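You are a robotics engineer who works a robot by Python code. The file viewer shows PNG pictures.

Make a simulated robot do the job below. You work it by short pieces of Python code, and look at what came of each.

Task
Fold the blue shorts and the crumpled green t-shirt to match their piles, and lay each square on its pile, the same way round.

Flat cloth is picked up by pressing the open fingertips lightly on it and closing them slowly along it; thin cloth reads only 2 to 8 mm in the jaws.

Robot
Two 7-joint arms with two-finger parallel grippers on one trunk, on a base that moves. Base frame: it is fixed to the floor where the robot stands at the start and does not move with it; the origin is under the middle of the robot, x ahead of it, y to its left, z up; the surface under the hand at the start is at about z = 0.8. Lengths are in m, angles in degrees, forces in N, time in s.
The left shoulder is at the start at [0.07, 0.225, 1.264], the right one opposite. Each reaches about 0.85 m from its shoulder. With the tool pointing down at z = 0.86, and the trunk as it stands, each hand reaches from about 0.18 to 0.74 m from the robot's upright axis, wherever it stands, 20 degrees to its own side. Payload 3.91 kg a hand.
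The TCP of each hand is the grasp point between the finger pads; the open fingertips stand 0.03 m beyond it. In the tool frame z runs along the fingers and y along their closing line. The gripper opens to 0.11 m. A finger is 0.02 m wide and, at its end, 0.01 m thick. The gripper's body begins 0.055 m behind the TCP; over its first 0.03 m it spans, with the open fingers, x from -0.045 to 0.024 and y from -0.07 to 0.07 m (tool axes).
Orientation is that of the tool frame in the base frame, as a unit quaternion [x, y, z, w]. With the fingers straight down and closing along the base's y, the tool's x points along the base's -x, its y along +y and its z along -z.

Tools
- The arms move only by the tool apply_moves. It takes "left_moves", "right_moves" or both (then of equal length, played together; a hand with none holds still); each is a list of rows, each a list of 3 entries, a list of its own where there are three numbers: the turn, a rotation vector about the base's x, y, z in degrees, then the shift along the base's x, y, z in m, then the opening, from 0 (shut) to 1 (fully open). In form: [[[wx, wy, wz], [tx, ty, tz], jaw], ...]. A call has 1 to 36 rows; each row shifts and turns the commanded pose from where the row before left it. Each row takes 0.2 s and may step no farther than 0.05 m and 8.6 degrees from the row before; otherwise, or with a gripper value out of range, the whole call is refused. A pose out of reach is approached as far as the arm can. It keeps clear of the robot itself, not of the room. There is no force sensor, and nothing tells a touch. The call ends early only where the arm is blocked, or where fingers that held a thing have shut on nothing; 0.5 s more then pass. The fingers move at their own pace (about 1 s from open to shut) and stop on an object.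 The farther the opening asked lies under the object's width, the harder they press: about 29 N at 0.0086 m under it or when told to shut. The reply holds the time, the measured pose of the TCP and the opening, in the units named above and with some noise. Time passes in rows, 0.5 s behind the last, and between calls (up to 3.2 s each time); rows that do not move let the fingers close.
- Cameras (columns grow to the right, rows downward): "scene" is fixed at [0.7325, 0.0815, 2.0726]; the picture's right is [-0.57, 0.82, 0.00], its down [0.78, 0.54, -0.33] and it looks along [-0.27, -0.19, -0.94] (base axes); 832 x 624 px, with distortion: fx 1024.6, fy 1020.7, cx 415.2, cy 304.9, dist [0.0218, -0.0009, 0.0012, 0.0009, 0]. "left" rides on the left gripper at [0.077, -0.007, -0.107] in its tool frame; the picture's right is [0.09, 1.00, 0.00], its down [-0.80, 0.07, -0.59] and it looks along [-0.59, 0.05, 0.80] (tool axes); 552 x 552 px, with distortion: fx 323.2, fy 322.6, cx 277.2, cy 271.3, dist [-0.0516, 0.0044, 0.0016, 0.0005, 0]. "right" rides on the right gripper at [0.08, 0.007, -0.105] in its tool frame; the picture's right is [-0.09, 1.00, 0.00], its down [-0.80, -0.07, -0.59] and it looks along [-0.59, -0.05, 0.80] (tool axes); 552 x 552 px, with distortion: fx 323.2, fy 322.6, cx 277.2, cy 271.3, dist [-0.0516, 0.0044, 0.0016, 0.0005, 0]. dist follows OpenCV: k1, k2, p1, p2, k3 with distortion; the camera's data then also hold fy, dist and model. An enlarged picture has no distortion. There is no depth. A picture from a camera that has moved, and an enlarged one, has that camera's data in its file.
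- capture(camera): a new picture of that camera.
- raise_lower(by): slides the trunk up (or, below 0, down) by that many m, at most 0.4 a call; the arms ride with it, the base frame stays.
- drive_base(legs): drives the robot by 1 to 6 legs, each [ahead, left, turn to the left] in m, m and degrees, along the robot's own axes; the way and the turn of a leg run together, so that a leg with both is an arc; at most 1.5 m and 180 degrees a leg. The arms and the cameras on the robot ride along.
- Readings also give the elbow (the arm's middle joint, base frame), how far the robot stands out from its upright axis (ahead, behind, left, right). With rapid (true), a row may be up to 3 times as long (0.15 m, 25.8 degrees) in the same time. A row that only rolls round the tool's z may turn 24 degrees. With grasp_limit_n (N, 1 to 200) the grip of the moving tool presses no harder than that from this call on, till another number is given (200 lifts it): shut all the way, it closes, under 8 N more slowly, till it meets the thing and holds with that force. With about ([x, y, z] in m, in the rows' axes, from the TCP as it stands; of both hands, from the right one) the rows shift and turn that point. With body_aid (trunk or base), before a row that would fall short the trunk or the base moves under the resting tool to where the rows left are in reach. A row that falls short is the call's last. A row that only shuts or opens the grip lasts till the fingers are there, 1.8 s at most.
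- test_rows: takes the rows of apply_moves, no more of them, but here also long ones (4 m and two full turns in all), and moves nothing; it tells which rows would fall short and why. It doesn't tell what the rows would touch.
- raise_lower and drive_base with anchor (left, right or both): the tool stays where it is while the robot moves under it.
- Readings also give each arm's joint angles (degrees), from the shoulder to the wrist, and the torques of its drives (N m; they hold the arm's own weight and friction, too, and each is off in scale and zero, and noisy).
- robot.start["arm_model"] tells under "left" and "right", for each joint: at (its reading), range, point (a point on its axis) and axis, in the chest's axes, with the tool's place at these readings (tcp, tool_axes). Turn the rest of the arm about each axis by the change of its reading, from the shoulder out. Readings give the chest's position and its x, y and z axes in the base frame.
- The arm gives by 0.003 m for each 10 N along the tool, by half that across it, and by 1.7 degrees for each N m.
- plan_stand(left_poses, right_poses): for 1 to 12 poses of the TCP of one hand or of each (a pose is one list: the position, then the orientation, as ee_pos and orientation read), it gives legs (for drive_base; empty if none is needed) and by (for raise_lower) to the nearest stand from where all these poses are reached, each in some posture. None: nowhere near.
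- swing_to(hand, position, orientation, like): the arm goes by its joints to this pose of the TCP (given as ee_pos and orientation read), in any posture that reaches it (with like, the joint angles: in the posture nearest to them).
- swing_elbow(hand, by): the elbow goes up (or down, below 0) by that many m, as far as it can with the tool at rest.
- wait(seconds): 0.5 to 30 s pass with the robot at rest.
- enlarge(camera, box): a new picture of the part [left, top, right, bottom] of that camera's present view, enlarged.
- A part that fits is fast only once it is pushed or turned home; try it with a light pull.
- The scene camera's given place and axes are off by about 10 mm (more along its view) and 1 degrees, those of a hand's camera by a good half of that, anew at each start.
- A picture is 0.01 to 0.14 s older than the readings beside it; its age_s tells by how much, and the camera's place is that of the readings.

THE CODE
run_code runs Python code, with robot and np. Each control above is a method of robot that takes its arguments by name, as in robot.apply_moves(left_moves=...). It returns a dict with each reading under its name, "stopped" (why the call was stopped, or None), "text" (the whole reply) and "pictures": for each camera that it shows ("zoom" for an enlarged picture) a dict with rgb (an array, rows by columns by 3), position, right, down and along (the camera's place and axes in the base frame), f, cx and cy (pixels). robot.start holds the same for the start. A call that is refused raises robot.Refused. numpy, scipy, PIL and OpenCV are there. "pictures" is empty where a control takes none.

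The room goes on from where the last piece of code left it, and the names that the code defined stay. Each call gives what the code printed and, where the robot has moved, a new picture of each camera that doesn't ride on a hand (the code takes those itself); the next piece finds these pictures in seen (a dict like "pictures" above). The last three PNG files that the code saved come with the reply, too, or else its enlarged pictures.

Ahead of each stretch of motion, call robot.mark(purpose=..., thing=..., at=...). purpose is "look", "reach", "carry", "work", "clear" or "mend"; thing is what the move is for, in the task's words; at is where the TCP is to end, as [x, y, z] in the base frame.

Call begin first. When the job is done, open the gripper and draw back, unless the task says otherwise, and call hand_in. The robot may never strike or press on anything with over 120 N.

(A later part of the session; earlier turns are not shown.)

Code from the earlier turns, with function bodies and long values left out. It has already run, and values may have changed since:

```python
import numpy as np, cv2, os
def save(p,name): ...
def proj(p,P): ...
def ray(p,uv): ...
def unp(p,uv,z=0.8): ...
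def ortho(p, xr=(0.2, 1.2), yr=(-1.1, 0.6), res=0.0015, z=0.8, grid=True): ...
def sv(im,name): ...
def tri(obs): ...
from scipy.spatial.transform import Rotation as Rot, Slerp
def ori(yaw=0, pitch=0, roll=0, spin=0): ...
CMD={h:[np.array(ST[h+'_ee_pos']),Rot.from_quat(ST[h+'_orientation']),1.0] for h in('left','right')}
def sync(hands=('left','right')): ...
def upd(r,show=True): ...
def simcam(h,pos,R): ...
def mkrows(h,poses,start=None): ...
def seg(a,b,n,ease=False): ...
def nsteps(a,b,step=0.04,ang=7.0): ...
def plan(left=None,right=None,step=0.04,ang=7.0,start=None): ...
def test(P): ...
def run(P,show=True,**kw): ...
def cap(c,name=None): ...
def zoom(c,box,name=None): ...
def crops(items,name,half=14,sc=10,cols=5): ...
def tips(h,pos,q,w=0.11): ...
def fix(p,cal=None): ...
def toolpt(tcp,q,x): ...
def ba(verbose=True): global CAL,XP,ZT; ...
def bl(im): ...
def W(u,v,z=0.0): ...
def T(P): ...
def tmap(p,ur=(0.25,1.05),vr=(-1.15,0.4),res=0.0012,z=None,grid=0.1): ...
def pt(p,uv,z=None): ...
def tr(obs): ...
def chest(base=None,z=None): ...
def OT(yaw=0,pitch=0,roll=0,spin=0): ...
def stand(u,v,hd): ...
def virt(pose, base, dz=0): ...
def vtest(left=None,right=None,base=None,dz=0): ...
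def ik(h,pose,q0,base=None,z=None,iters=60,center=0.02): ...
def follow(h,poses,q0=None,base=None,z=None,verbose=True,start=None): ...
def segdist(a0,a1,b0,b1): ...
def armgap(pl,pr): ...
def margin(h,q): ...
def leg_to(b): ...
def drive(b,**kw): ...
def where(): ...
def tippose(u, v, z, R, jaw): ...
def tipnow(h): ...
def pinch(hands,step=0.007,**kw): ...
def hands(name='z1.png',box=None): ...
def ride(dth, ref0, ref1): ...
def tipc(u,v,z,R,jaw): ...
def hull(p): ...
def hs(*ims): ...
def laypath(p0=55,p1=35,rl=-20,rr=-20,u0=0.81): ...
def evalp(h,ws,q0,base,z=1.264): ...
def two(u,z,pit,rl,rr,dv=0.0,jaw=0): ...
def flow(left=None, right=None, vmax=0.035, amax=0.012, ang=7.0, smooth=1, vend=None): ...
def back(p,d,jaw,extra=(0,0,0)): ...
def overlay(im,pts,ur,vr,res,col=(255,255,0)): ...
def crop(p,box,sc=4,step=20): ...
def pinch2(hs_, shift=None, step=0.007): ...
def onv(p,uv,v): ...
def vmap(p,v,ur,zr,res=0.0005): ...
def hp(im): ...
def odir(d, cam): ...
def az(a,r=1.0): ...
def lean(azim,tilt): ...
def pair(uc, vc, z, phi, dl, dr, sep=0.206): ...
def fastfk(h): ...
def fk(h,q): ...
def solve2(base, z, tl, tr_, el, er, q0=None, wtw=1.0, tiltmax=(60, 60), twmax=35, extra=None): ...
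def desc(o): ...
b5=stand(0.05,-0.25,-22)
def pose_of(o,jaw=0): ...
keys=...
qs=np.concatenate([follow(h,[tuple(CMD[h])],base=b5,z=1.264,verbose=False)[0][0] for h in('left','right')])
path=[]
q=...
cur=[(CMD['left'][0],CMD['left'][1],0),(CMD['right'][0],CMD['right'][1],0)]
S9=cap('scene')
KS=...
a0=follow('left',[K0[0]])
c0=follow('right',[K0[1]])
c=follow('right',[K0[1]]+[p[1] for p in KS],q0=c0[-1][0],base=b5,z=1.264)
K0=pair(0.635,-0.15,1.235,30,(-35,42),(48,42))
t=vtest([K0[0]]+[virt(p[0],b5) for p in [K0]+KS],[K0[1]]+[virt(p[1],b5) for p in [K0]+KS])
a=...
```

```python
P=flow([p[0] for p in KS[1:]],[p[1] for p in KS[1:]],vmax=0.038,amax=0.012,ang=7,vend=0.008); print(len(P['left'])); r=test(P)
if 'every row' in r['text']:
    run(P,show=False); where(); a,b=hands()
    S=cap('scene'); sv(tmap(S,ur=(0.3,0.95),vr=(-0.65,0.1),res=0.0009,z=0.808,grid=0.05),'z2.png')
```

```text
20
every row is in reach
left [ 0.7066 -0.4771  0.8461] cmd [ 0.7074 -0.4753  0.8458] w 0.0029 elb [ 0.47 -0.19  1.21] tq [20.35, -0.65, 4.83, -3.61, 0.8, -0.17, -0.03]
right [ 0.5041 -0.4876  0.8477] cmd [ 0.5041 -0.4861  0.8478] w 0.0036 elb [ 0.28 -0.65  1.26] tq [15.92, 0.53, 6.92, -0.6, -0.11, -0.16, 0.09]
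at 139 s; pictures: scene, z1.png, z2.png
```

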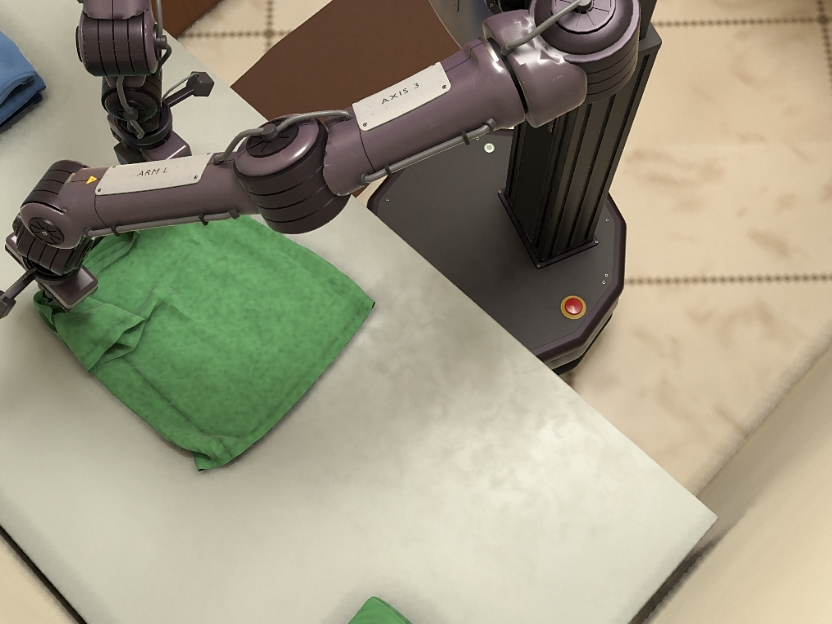

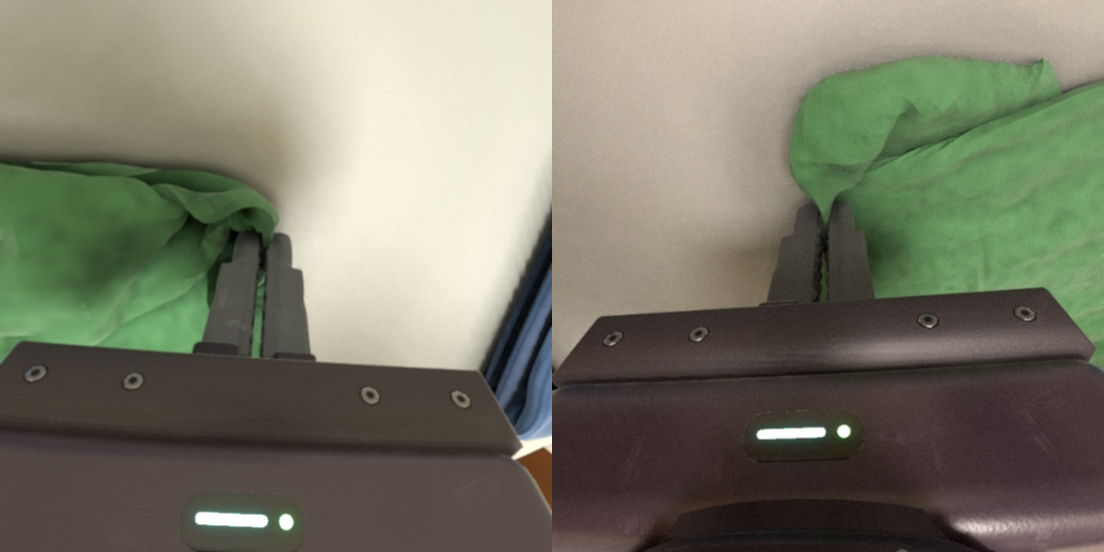

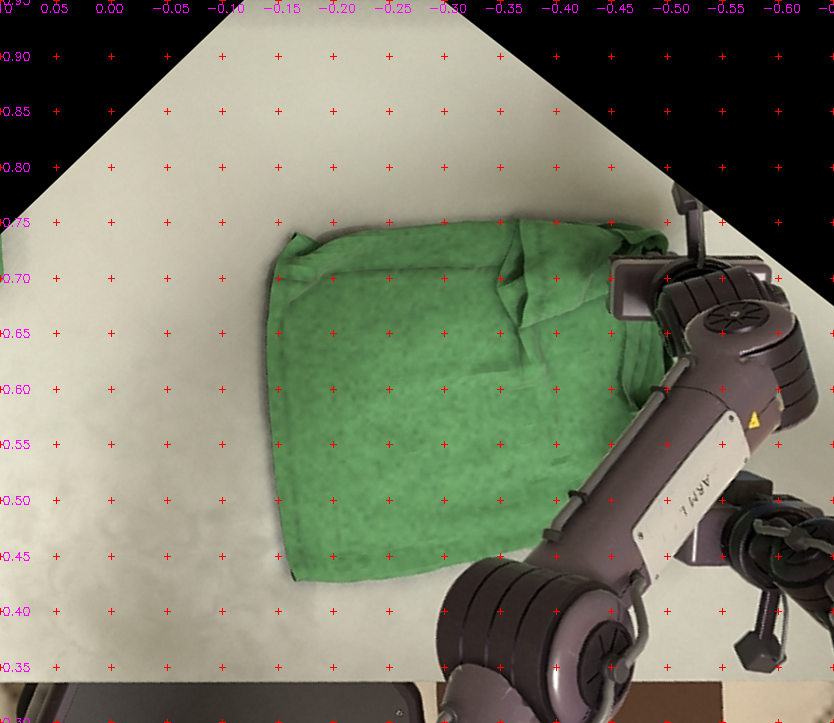

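```python
l,r_=KS[-1]
Lw=[(l[0]+W(0,-0.008,-0.004),l[1],0),(l[0]+W(0,-0.012,-0.003),l[1],0.28),(l[0]+W(0,-0.02,0.05),l[1],0.35)]
Rw=[(r_[0]+W(0,-0.008,-0.005),r_[1],0),(r_[0]+W(0,-0.012,-0.004),r_[1],0.28),(r_[0]+W(0,-0.025,0.05),r_[1],0.35)]
P={h:[w[0],(w[0][0],w[0][1],0.28),w[1]]+seg(w[1],w[2],2) for h,w in(('left',Lw),('right',Rw))}
L2w=[(W(0.66,-0.30,1.0),odir(lean(-50,15),az(15)),0.4),(W(0.56,-0.03,1.0),odir(lean(-60,12),az(60)),0.4)]
R2w=[(W(0.51,-0.55,0.97),odir(lean(40,8),az(-165)),0.4),(W(0.55,-0.56,1.0),odir(lean(60,10),az(-120)),0.4)]
t=vtest([Lw[0],Lw[2]]+L2w,[Rw[0],Rw[2]]+R2w); print(t); _=follow('left',[Lw[2]]+L2w)
if 'every row' in t:
    robot.mark(purpose='clear',thing='green t-shirt',at=L2w[-1][0].tolist())
    run(P,show=False); a0=cap('left'); b0=cap('right')
    run(flow(L2w,R2w,vmax=0.045,amax=0.02,ang=8),show=False); where(); a,b=hands()
    ZT1=zoom('scene',[0,130,400,490]); sv(tmap(ZT1,ur=(0.35,0.85),vr=(-0.6,-0.08),res=0.0006,z=0.806,grid=0.05),'z2.png')
```

```text
every row is in reach
   left [ 0.71 -0.5   0.9 ] err 0.000 0.0 worst 0.000 [  85.   -1. -118.   35.  -46.   16.  -17.] elb [ 0.47 -0.2   1.23] j5 [ 0.64 -0.42  1.14]
   left [ 0.66 -0.3   1.  ] err 0.000 0.0 worst 0.000 [ 102.   40. -109.   89.  -65.    3.   -2.] elb [0.49 0.01 1.31] j5 [ 0.61 -0.25  1.26]
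   left [ 0.56 -0.03  1.  ] err 0.000 0.0 worst 0.000 [ 106.   94. -106.  118.  -79.    2.   16.] elb [0.32 0.21 1.26] j5 [0.53 0.02 1.26]
left [ 0.5595 -0.0315  1.0007] cmd [ 0.56 -0.03  1.  ] w 0.0448 elb [0.32 0.21 1.26] tq [6.46, -3.69, 8.38, -0.22, 0.47, 0.09, 0.02]
right [ 0.5495 -0.5623  1.0005] cmd [ 0.55 -0.56  1.  ] w 0.0446 elb [ 0.25 -0.67  1.36] tq [17.65, 1.13, 6.62, -3.55, 0.19, 0.01, 0.14]
at 146 s; pictures: scene, z1.png, z2.png
```

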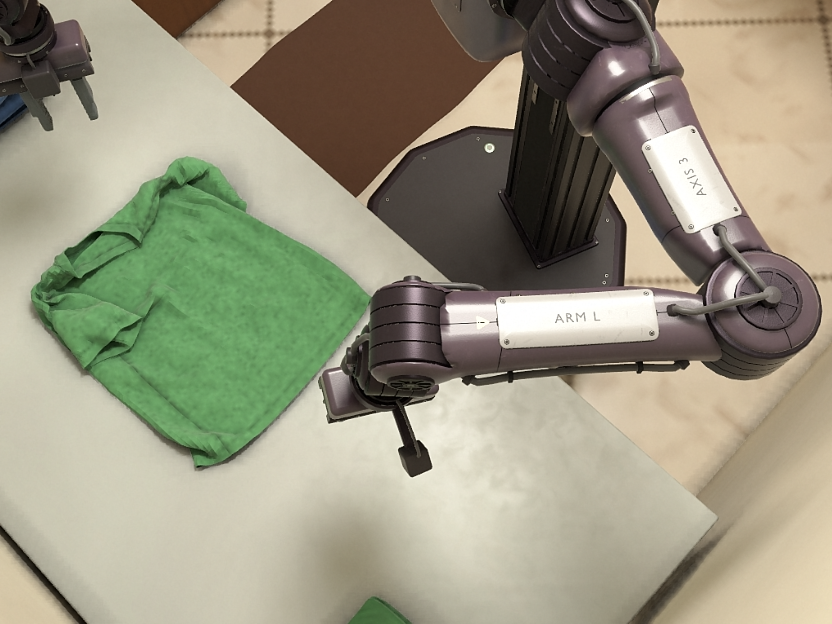

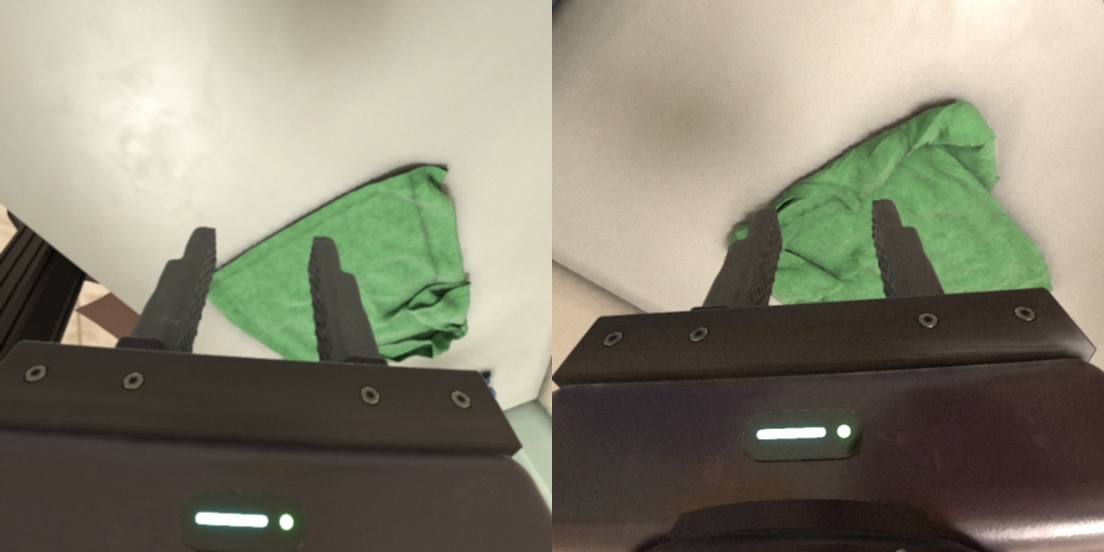

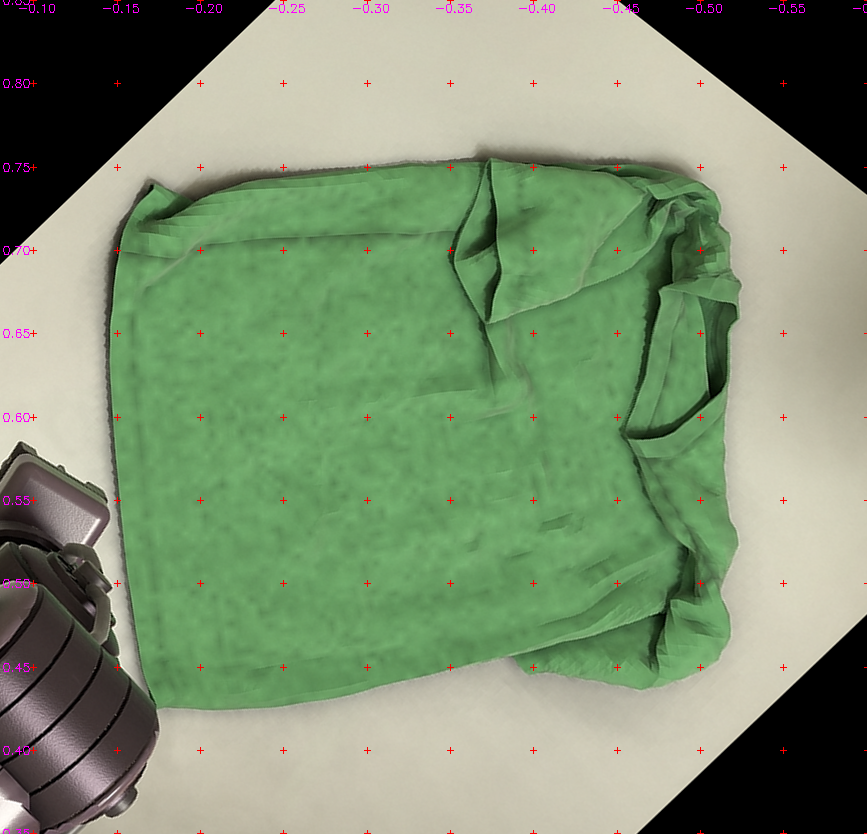

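```python
Zf=zoom('scene',[20,225,180,385],'z1.png'); Zn=zoom('scene',[110,145,270,265],'z2.png')
Zl=zoom('left',[370,250,490,370]); Zr=zoom('right',[320,80,470,230]); sv(hs(Zl['rgb'],Zr['rgb'],b0['rgb']),'z3.png')
```

```text
at 146 s; pictures: z1.png, z2.png, z3.png
```

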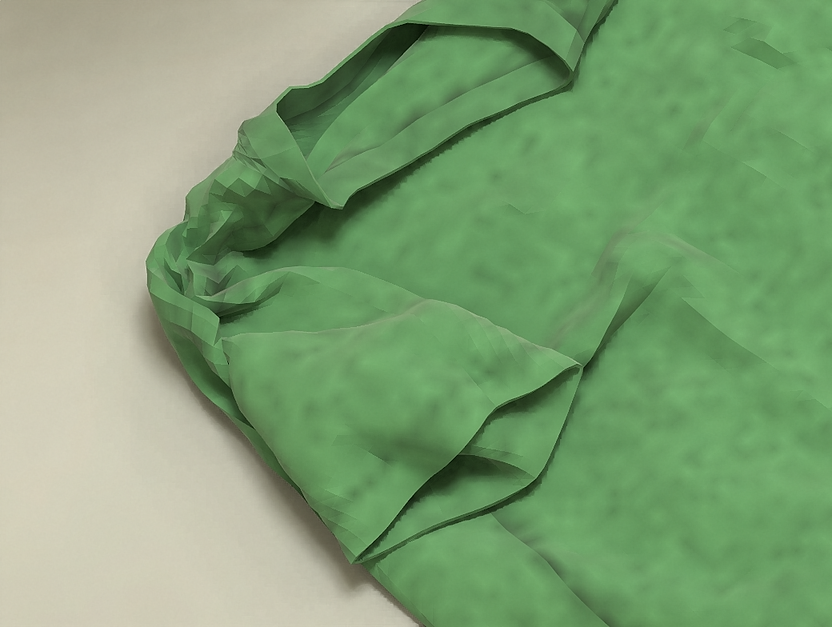

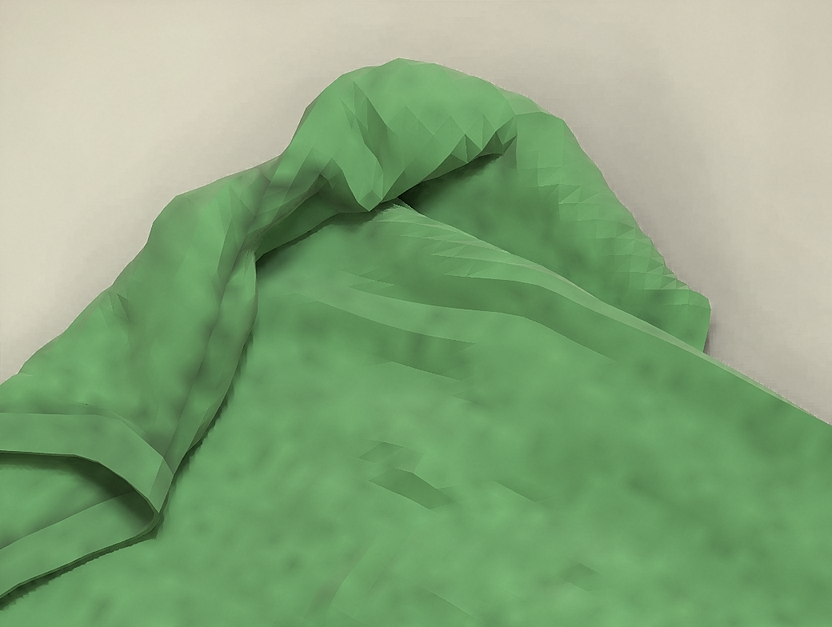

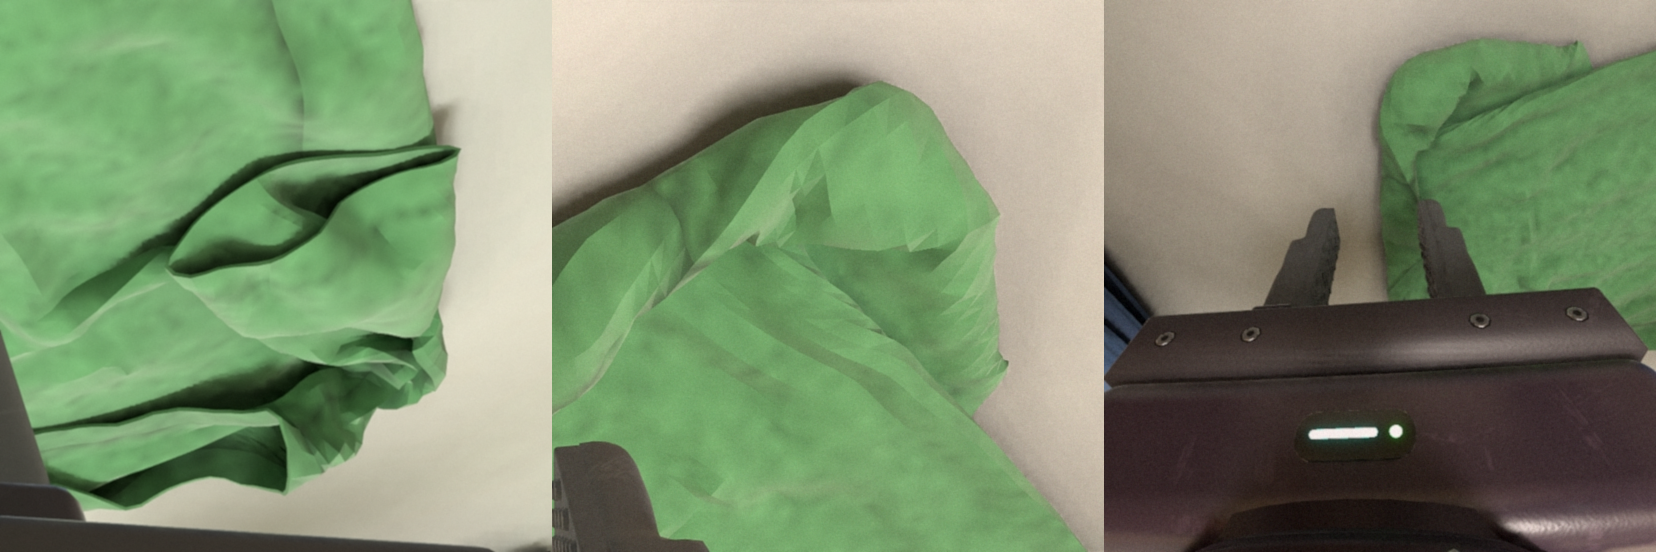

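```python
Zl2=zoom('left',[340,300,470,400]); Zr2=zoom('right',[210,150,350,260]); sv(hs(Zl2['rgb'],Zr2['rgb']),'z1.png')
print('far neck pt',tr([(Zf,(340,207)),(Zl,(275,410))]))
print('cuff top corner',tr([(Zf,(581,366)),(Zl,(168,267))]))
print('cuff underarm',tr([(Zf,(357,561)),(Zl,(459,150))]))
print('cuff upper mid',tr([(Zf,(490,412)),(Zl,(322,226))]),'lower mid',tr([(Zf,(538,480)),(Zl,(280,160))]))
print('body wrinkle',tr([(Zf,(680,255)),(Zl,(40,325))]))
print('near cuff corner',tr([(Zn,(709,300)),(Zr,(455,365))]))
print('near shoulder bump',tr([(Zn,(370,208)),(Zr,(208,240))]),tr([(Zn,(400,60)),(Zr,(335,85))]))
print(pt(Zf,[[572,85],[465,130]],0.812))
```

```text
far neck pt (array([ 0.6776, -0.4611,  0.8319]), [[-1.4, 2.2], [-2.0, 1.4]])
cuff top corner (array([ 0.6573, -0.3639,  0.8216]), [[-0.3, 0.5], [-0.5, 0.3]])
cuff underarm (array([ 0.7533, -0.3662,  0.8202]), [[-0.3, 0.8], [-0.7, 0.6]])
cuff upper mid (array([ 0.6968, -0.3655,  0.8311]), [[-10.6, 23.4], [-20.5, 18.4]]) lower mid (array([ 0.6972, -0.3451,  0.8145]), [[-5.2, 12.0], [-10.4, 9.6]])
body wrinkle (array([ 0.6102, -0.3698,  0.8206]), [[-4.5, 5.9], [-6.2, 4.1]])
near cuff corner (array([ 0.4451, -0.3962,  0.8066]), [[1.1, -1.1], [-1.6, 0.6]])
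near shoulder bump (array([ 0.4903, -0.4775,  0.8142]), [[2.4, -1.8], [-3.1, 1.2]]) (array([ 0.455 , -0.5002,  0.8228]), [[7.9, -7.4], [-13.2, 6.4]])
[[ 0.5912 -0.4489  0.812 ]
 [ 0.6279 -0.4628  0.812 ]]
at 146 s; pictures: z1.png
```

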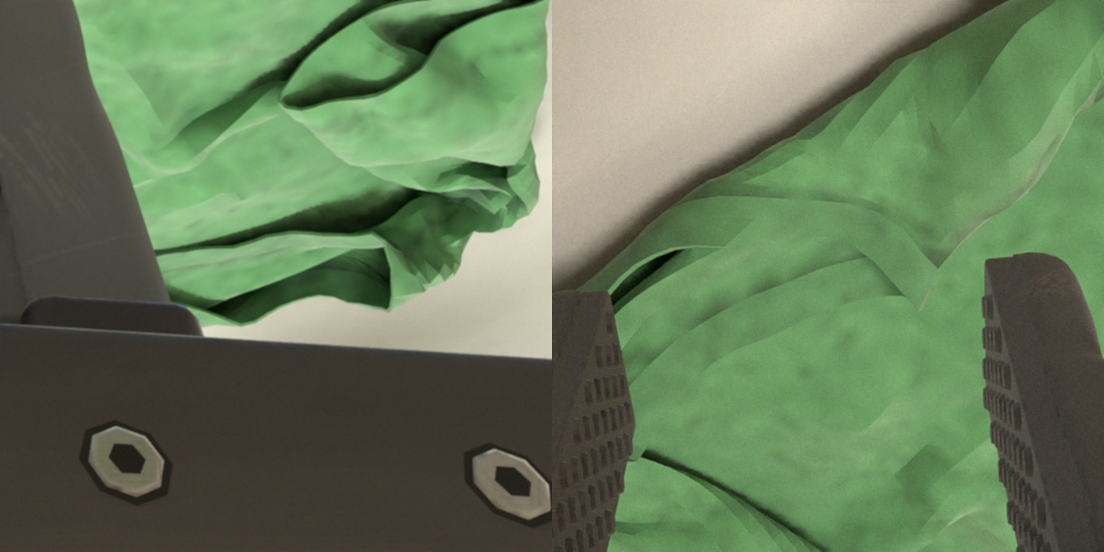

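```python
b6=stand(0.09,-0.30,0)
JC=0.04/0.11; RC=OT(-8,0,-22,0)
Rh=tipc(0.635,-0.445,0.885,RC,JC); Lh=tipc(0.47,-0.10,0.95,OT(0,0,0,-90),0.4)
seq_L=[Lh,Lh,Lh]; seq_R=[Rh,tipc(0.635,-0.465,0.814,RC,JC),tipc(0.645,-0.575,0.825,OT(-8,0,15,0),0)]
t=vtest(seq_L,seq_R,b6); print(t)
o=follow('left',[virt(Lh,b6)]); o=follow('right',[virt(Rh,b6)])
P=flow([virt(Lh,b6)],[virt(Rh,b6)],vmax=0.04,amax=0.02,ang=8); r=test(P)
if 'every row' in t and 'every row' in r['text']:
    robot.mark(purpose='reach',thing='green t-shirt',at=seq_R[1][0].tolist())
    r=run(P,show=False)
    if not r['stopped']:
        drive(b6); where(); a,b=hands()
```

```text
every row is in reach
   left [ 0.48 -0.21  0.98] err 0.000 0.0 worst 0.000 [ 103.   52. -109.  124.  -78.    1.   71.] elb [0.47 0.07 1.3 ] j5 [ 0.48 -0.21  1.24]
   right [ 0.51 -0.59  0.91] err 0.000 0.0 worst 0.000 [  94.    2. -125.   60.  -82.   12.  154.] elb [ 0.31 -0.59  1.28] j5 [ 0.55 -0.49  1.15]
every row is in reach
t 150.4 stopped None base [0.0412, -0.306, -9.1] chest [0.046, -0.31, 1.2654]
  left [0.4473, -0.177, 0.9811] [0.763, 0.646, 0.0, 0.002] w 0.0448 q [111.7, 51.1, -118.9, 126.2, -72.6, 3.6, 72.3] elb [0.37, 0.087, 1.331]
  right [0.5571, -0.5346, 0.9134] [0.147, 0.971, -0.189, -0.029] w 0.0416 q [96.5, 2.2, -127.2, 63.1, -80.1, 13.7, 156.2] elb [0.368, -0.589, 1.287]
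stand [ 0.092 -0.295  0.   ] 0.6 out [0.61, 0.26, 0.52, 0.3]
left [ 0.4707 -0.099   0.9811] cmd [ 0.4707 -0.099   0.9811] w 0.0448 elb [0.35 0.15 1.33] tq [12.0, -2.43, 7.64, -0.55, 0.09, -0.02, -0.02]
right [ 0.6393 -0.433   0.9134] cmd [ 0.6393 -0.433   0.9134] w 0.0416 elb [ 0.46 -0.52  1.29] tq [17.78, 1.69, 4.83, -3.2, -0.87, -0.29, 0.11]
at 150 s; pictures: scene, z1.png
```

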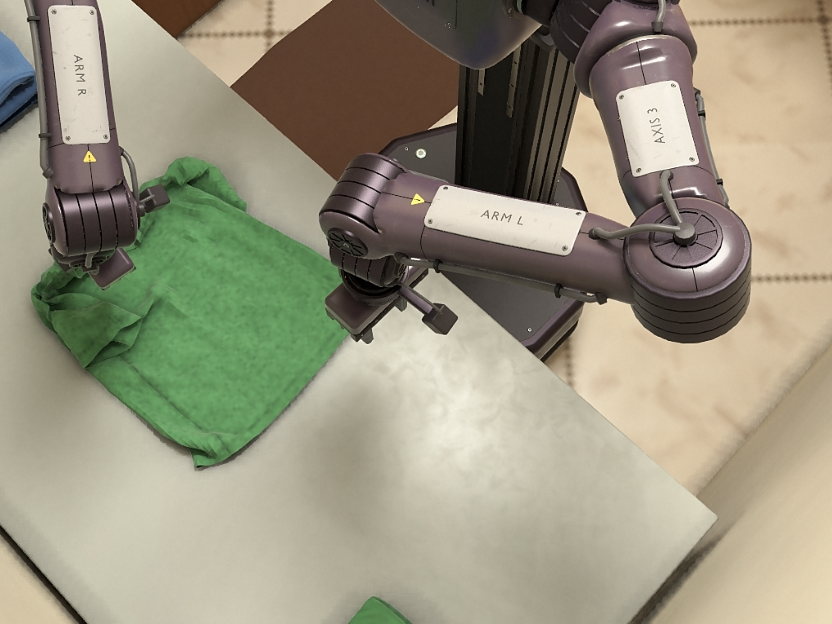

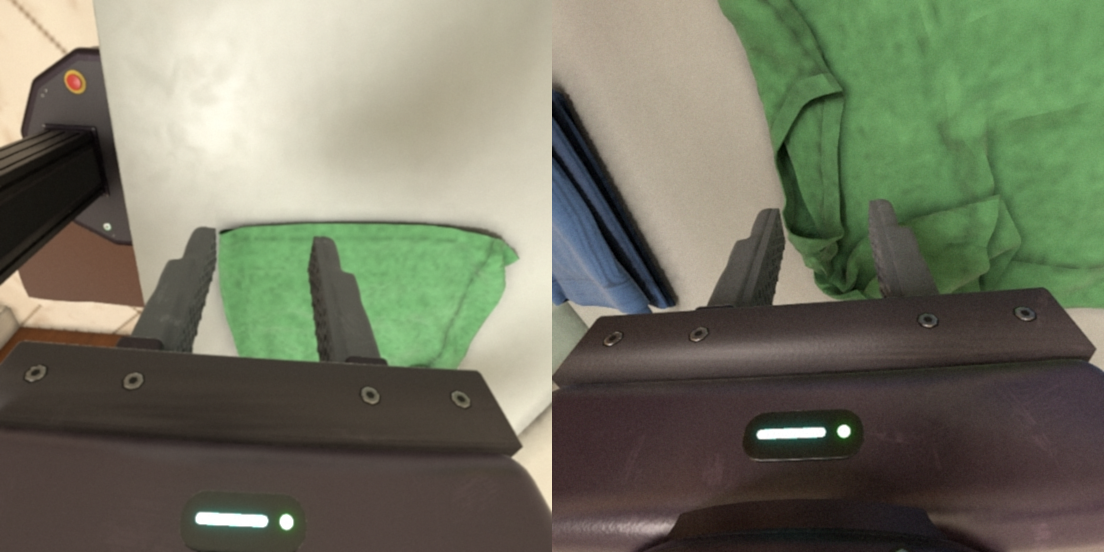

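```python
print(tr([(b,(290,236)),(Zf,(340,207)),(Zl,(275,410))]),tr([(b,(291,92)),(Zf,(572,85))]))
for z in(0.815,0.82,0.825): print(z,pt(b,[[287,165],[287,190]],z).tolist(),pt(Zf,[[440,148]],z).tolist())
run(plan(right=[tipc(0.637,-0.456,0.84,RC,JC),tipc(0.637,-0.462,0.818,RC,JC)],step=[0.025,0.011]),show=False)
a=zoom('right',[170,100,410,340])
pinch2(('right',),shift={'right':(0,-0.011,-0.007)}); where()
b=zoom('right',[170,100,410,340]); sv(hs(a['rgb'],b['rgb']),'z1.png')
```

```text
(array([ 0.6774, -0.4627,  0.8306]), [[0.8, 0.8], [-2.7, 0.2], [-3.9, 0.6]]) (array([ 0.5894, -0.4587,  0.7932]), [[0.2, -0.2], [-0.5, -0.1]])
0.815 [[0.6308, -0.462, 0.815], [0.6484, -0.4656, 0.815]] [[0.6384, -0.4623, 0.815]]
0.82 [[0.6293, -0.4597, 0.82], [0.6465, -0.4633, 0.82]] [[0.6387, -0.4597, 0.82]]
0.825 [[0.6279, -0.4575, 0.825], [0.6446, -0.461, 0.825]] [[0.639, -0.4571, 0.825]]
left [ 0.4706 -0.0998  0.9813] cmd [ 0.4707 -0.099   0.9811] w 0.0448 elb [0.35 0.15 1.33] tq [11.59, -1.59, 7.41, -0.49, 0.04, 0.03, -0.07]
right [ 0.6383 -0.4628  0.8393] cmd [ 0.6386 -0.4619  0.8388] w 0.0 elb [ 0.46 -0.52  1.24] tq [17.31, -0.23, 4.85, -2.56, -0.82, -0.34, 0.1]
at 153 s; pictures: scene, z1.png
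```

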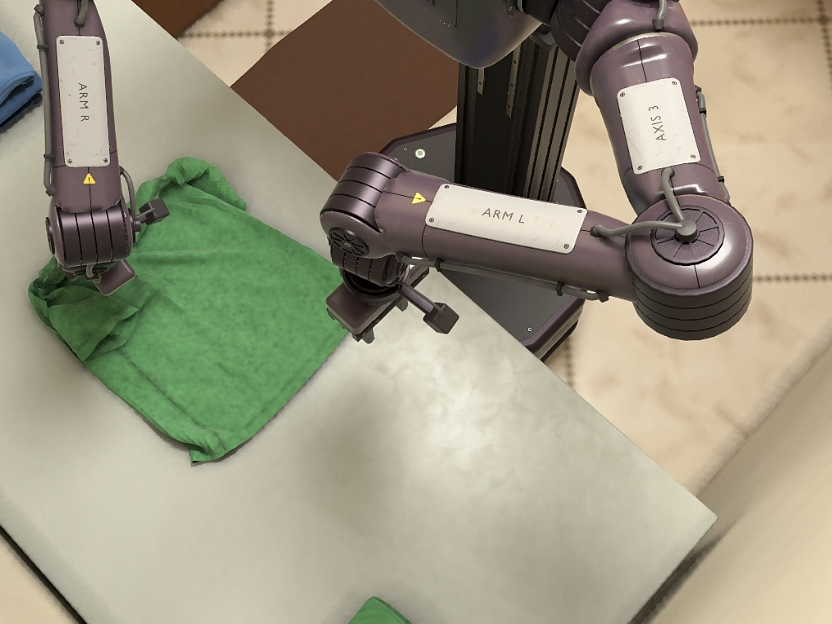

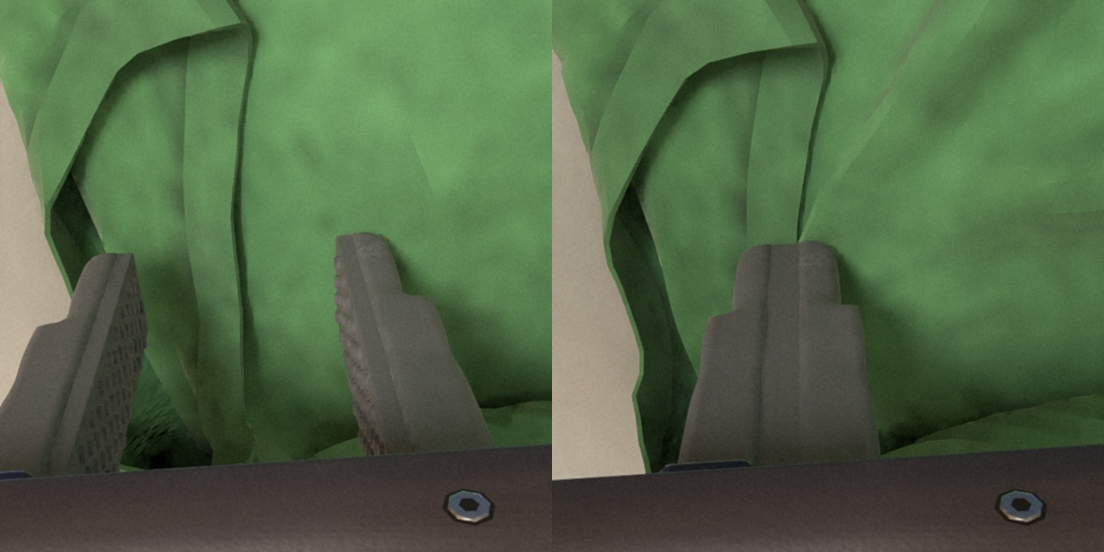

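```python
robot.mark(purpose='mend',thing='green t-shirt',at=W(0.678,-0.475,0.845).tolist())
JC=0.036/0.11; RC2=OT(0,0,-10,90)
Rw=[tipc(0.637,-0.468,0.835,RC,0),tipc(0.65,-0.47,0.875,OT(0,0,-18,25),JC),tipc(0.675,-0.47,0.88,RC2,JC)]
P=flow(right=Rw,vmax=0.03,amax=0.015,ang=8.2); r=test(P)
if 'every row' in r['text']:
    run(P,show=False); where(); b=cap('right'); Zr=zoom('right',[160,40,400,280]); sv(hs(b['rgb'],Zr['rgb']),'z1.png')
    Zl=zoom('left',[390,300,510,380],'z2.png')
```

```text
every row is in reach
left [ 0.4707 -0.1001  0.9814] cmd [ 0.4707 -0.099   0.9811] w 0.0448 elb [0.35 0.15 1.33] tq [11.95, -1.3, 7.53, -0.26, 0.0, 0.0, -0.01]
right [ 0.6751 -0.4659  0.9094] cmd [ 0.675  -0.4648  0.9095] w 0.0359 elb [ 0.46 -0.57  1.3 ] tq [18.87, 0.11, 5.62, -3.01, -0.32, -0.32, 0.13]
at 157 s; pictures: scene, z1.png, z2.png
```

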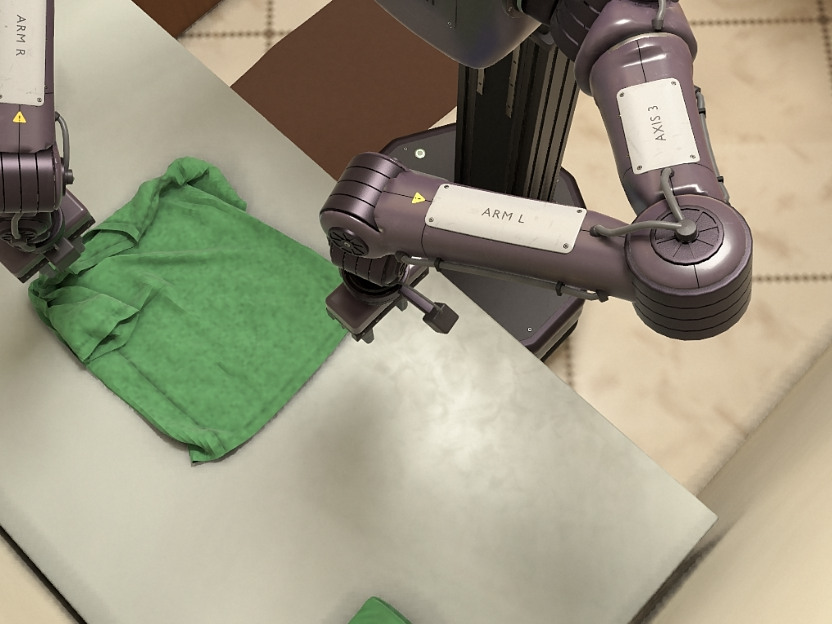

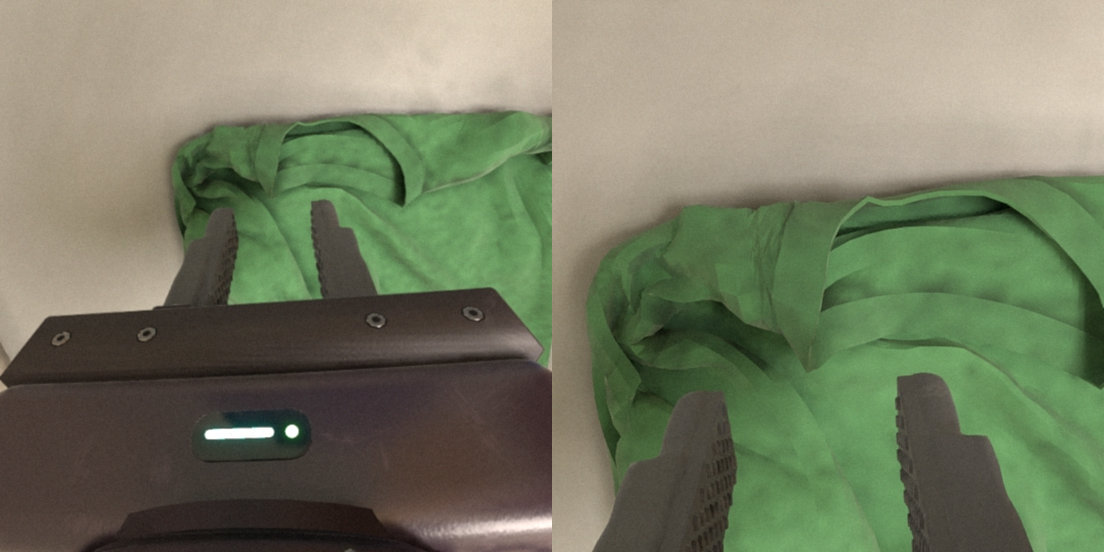

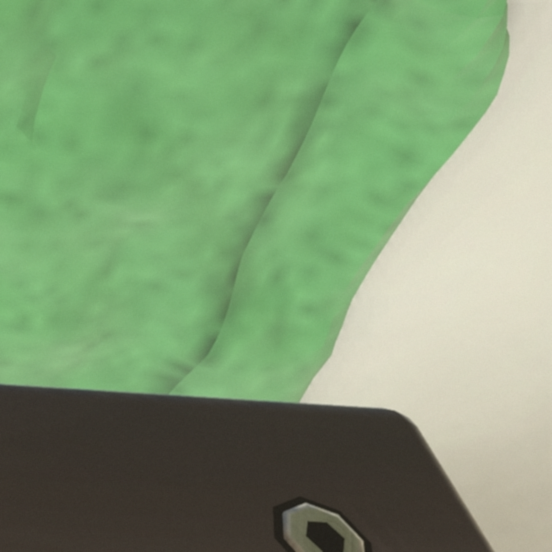

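```python
Zf2=zoom('scene',[20,225,160,340],'z1.png')
for z in(0.82,0.825,0.83,0.835):
    P_=unp(fix(Zr),[[258,368],[275,280],[225,325],[290,215]],z); print(z,T(P_)[:,:2].round(4).tolist(),proj(fix(Zf2),P_).round().tolist())
```

```text
0.82 [[0.6763, -0.4694], [0.6692, -0.494], [0.6848, -0.4828], [0.6637, -0.5106]] [[361.0, 283.0], [319.0, 200.0], [299.0, 272.0], [294.0, 142.0]]
0.825 [[0.6761, -0.4706], [0.6691, -0.4946], [0.6844, -0.4837], [0.6638, -0.5108]] [[352.0, 272.0], [311.0, 190.0], [291.0, 261.0], [286.0, 134.0]]
0.83 [[0.6759, -0.4718], [0.6691, -0.4953], [0.6839, -0.4845], [0.6638, -0.511]] [[343.0, 261.0], [303.0, 180.0], [284.0, 249.0], [279.0, 125.0]]
0.835 [[0.6756, -0.473], [0.669, -0.4959], [0.6835, -0.4854], [0.6639, -0.5113]] [[334.0, 249.0], [295.0, 171.0], [276.0, 238.0], [271.0, 117.0]]
at 157 s; pictures: z1.png
```

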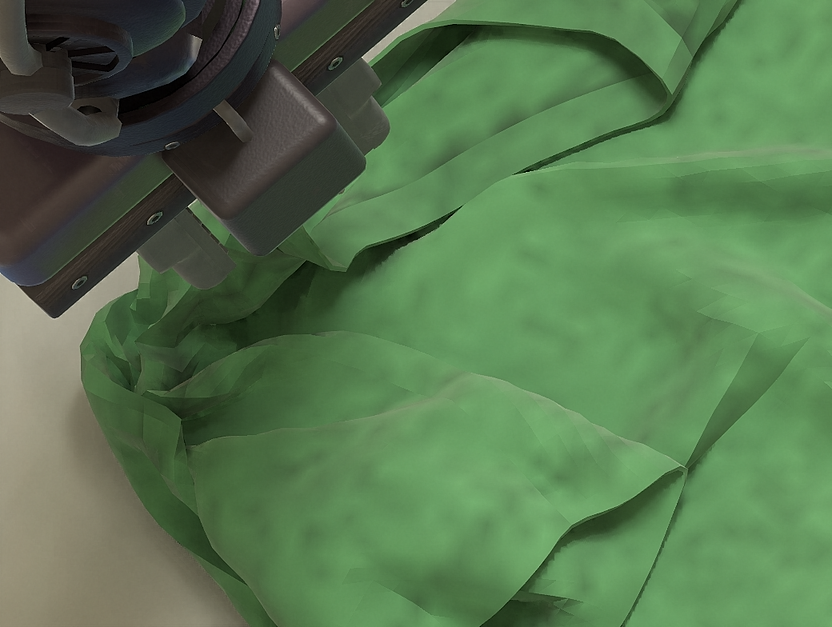

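```python
run(plan(right=[tipc(0.676,-0.484,0.84,RC2,JC),tipc(0.676,-0.486,0.8115,RC2,JC)],step=[0.022,0.01]),show=False)
a=zoom('right',[170,100,410,340])
pinch2(('right',)); where()
b=zoom('right',[170,100,410,340]); sv(hs(a['rgb'],b['rgb']),'z1.png')
```

```text
left [ 0.4705 -0.1002  0.9814] cmd [ 0.4707 -0.099   0.9811] w 0.0448 elb [0.35 0.15 1.33] tq [11.89, -1.72, 7.2, -0.98, 0.12, 0.11, -0.03]
right [ 0.6756 -0.4819  0.8411] cmd [ 0.676  -0.4808  0.841 ] w 0.004 elb [ 0.46 -0.57  1.25] tq [18.32, 0.16, 5.32, -2.66, -0.32, -0.21, 0.14]
at 165 s; pictures: scene, z1.png
```

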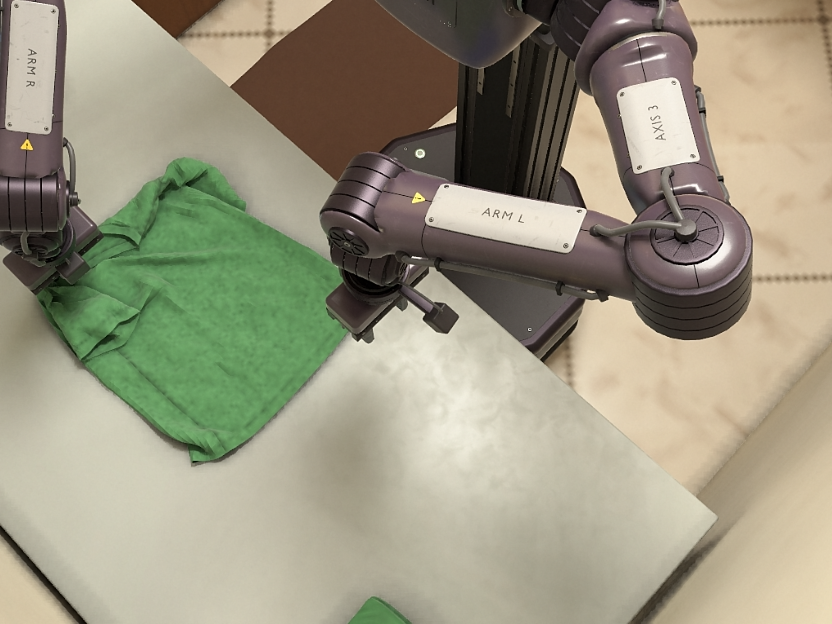

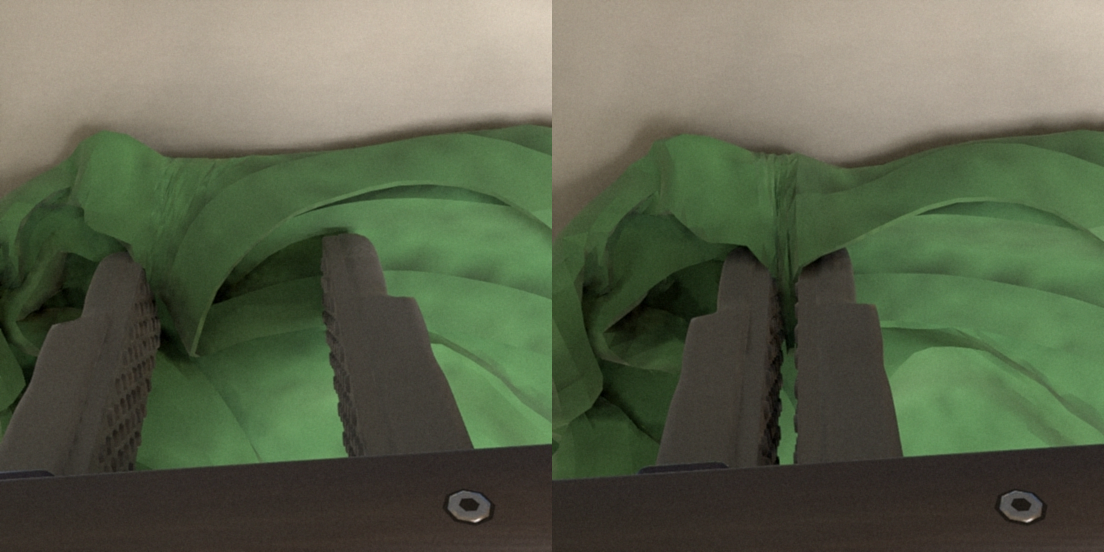

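```python
robot.mark(purpose='work',thing='green t-shirt',at=W(0.69,-0.595,0.85).tolist())
Rw=[tipc(0.679,-0.495,0.85,OT(0,3,0,90),0),tipc(0.686,-0.535,0.868,OT(0,6,15,90),0),tipc(0.692,-0.578,0.835,OT(0,8,32,90),0)]
P=flow(right=Rw,vmax=0.02,amax=0.008,ang=7); r=test(P)
if 'every row' in r['text']:
    run(P,show=False); where(); b=cap('right'); Z=zoom('scene',[0,130,300,400]); sv(hs(b['rgb'],Z['rgb']),'z1.png')
```

```text
every row is in reach
left [ 0.4706 -0.1012  0.9815] cmd [ 0.4707 -0.099   0.9811] w 0.0448 elb [0.35 0.15 1.33] tq [11.72, -2.02, 7.12, -0.86, 0.05, 0.08, -0.05]
right [ 0.6883 -0.595   0.8597] cmd [ 0.6885 -0.5939  0.8602] w 0.004 elb [ 0.38 -0.72  1.23] tq [16.24, 2.23, 7.02, -1.43, 0.53, 0.18, 0.14]
at 168 s; pictures: scene, z1.png
```

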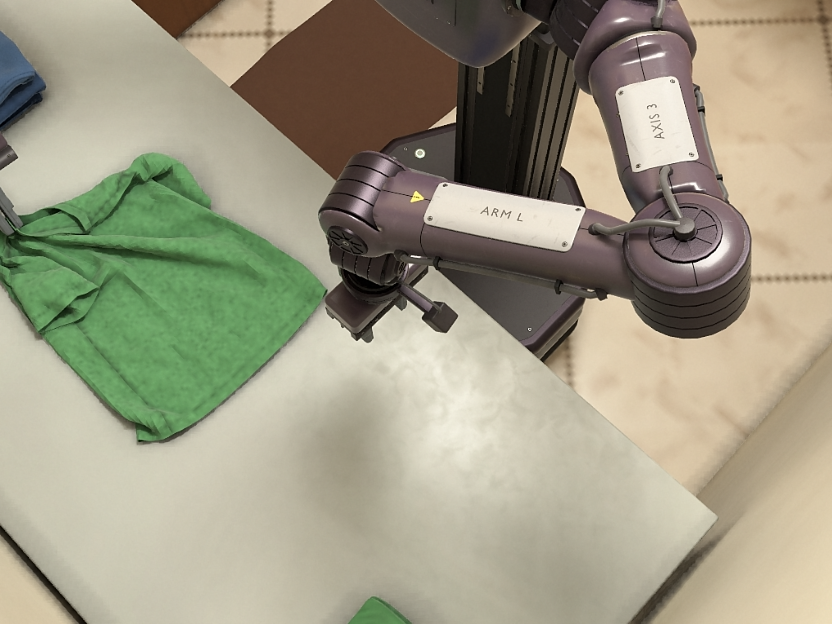

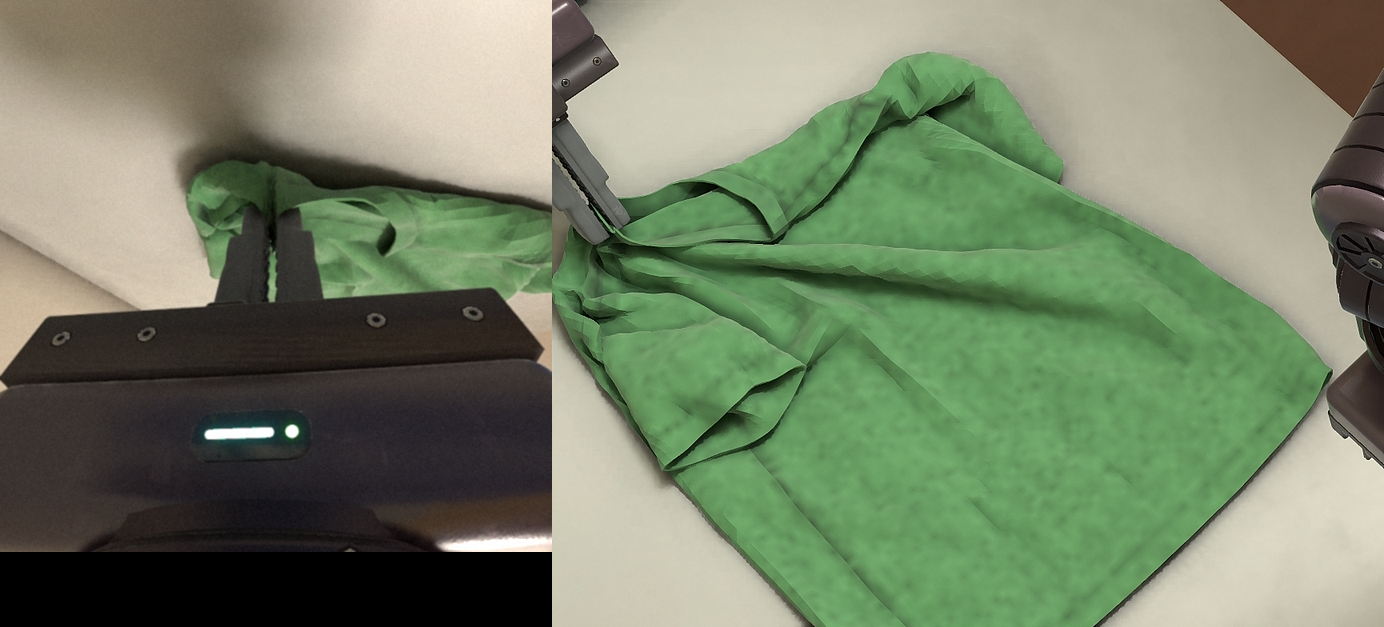

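```python
Z=zoom('scene',[0,190,110,300],'z1.png')
ZT2=zoom('scene',[0,130,360,470]); sv(tmap(ZT2,ur=(0.38,0.85),vr=(-0.66,-0.14),res=0.0006,z=0.808,grid=0.05),'z2.png')
a=cap('left','z3.png'); print(hull(CMD['right'])[8:16].round(3))
```

```text
[[ 0.71  -0.694  0.907]
 [ 0.705 -0.715  0.941]
 [ 0.655 -0.694  0.899]
 [ 0.65  -0.715  0.933]
 [ 0.713 -0.728  0.886]
 [ 0.708 -0.749  0.92 ]
 [ 0.658 -0.728  0.878]
 [ 0.653 -0.749  0.912]]
at 168 s; pictures: z1.png, z2.png, z3.png
```

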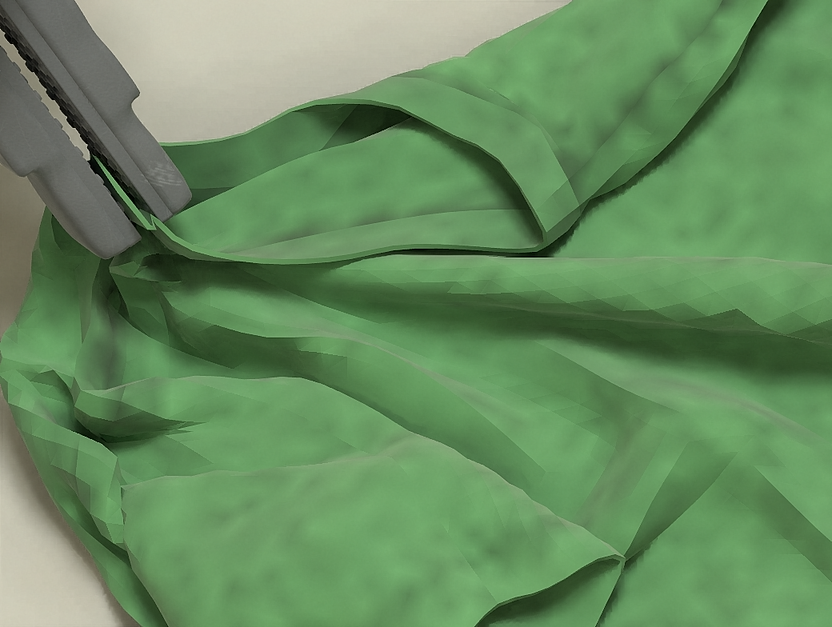

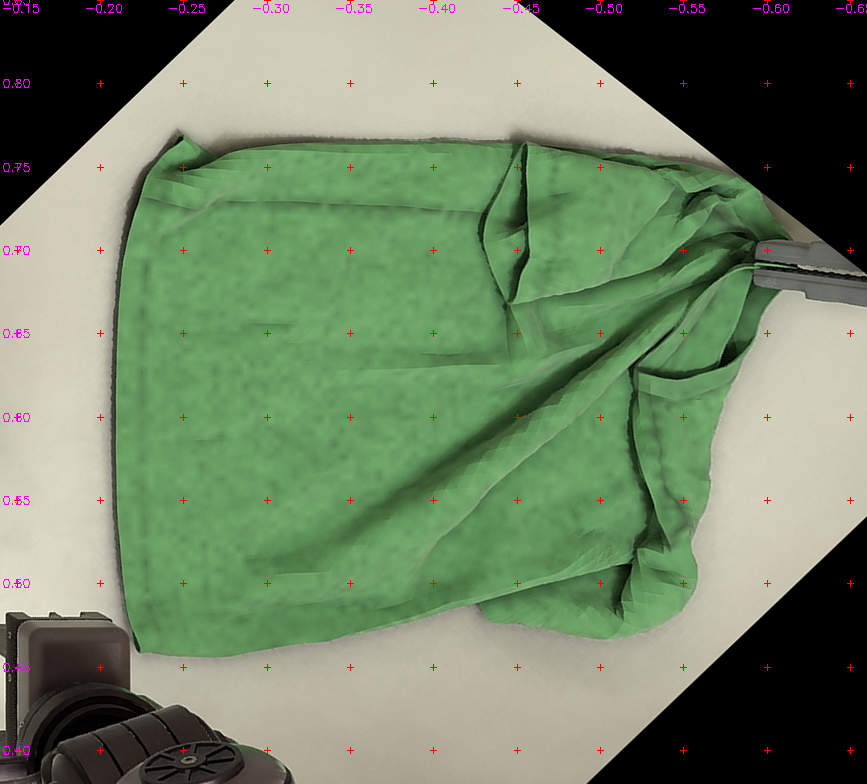

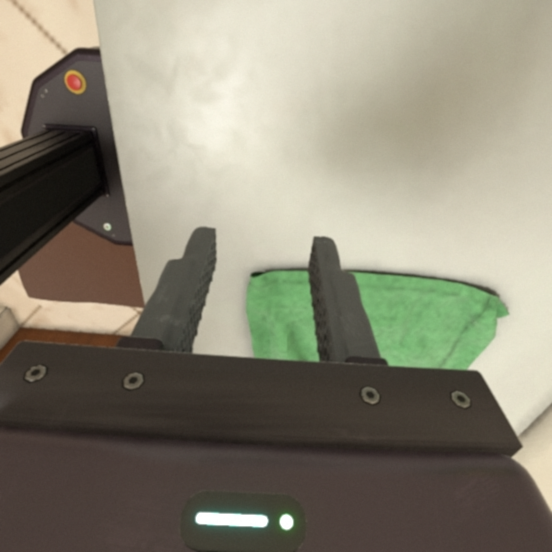

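```python
R20=OT(0,4,22,90); R0_=OT(0,0,0,90)
p0=tipc(0.693,-0.583,0.816,R20,0); p1=(p0[0],R20,0.3); p2=(p0[0]+W(0,-0.012,0.045),R20,0.33); p3=tipc(0.628,-0.545,0.885,R0_,JC)
P={'right':seg(tuple(CMD['right']),p0,2)+[p1]+seg(p1,p2,2)+seg(p2,p3,4)}; r=test(P); print(hull(p0)[8:16,2].min())
if 'every row' in r['text']:
    robot.mark(purpose='reach',thing='green t-shirt',at=W(0.625,-0.535,0.845).tolist())
    run(P,show=False); where(); b=cap('right'); Zr=zoom('right',[160,40,400,280]); sv(hs(b['rgb'],Zr['rgb']),'z1.png'); Zf3=zoom('scene',[0,170,160,300],'z2.png')
```

```text
every row is in reach
0.8869210572914584
left [ 0.4706 -0.1009  0.9815] cmd [ 0.4707 -0.099   0.9811] w 0.0448 elb [0.35 0.15 1.33] tq [11.69, -1.05, 7.51, -0.96, 0.07, 0.09, 0.01]
right [ 0.6273 -0.5466  0.9156] cmd [ 0.628 -0.545  0.915] w 0.0359 elb [ 0.41 -0.7   1.3 ] tq [15.9, -1.35, 7.58, -1.79, -0.04, 0.02, 0.02]
at 171 s; pictures: scene, z1.png, z2.png
```

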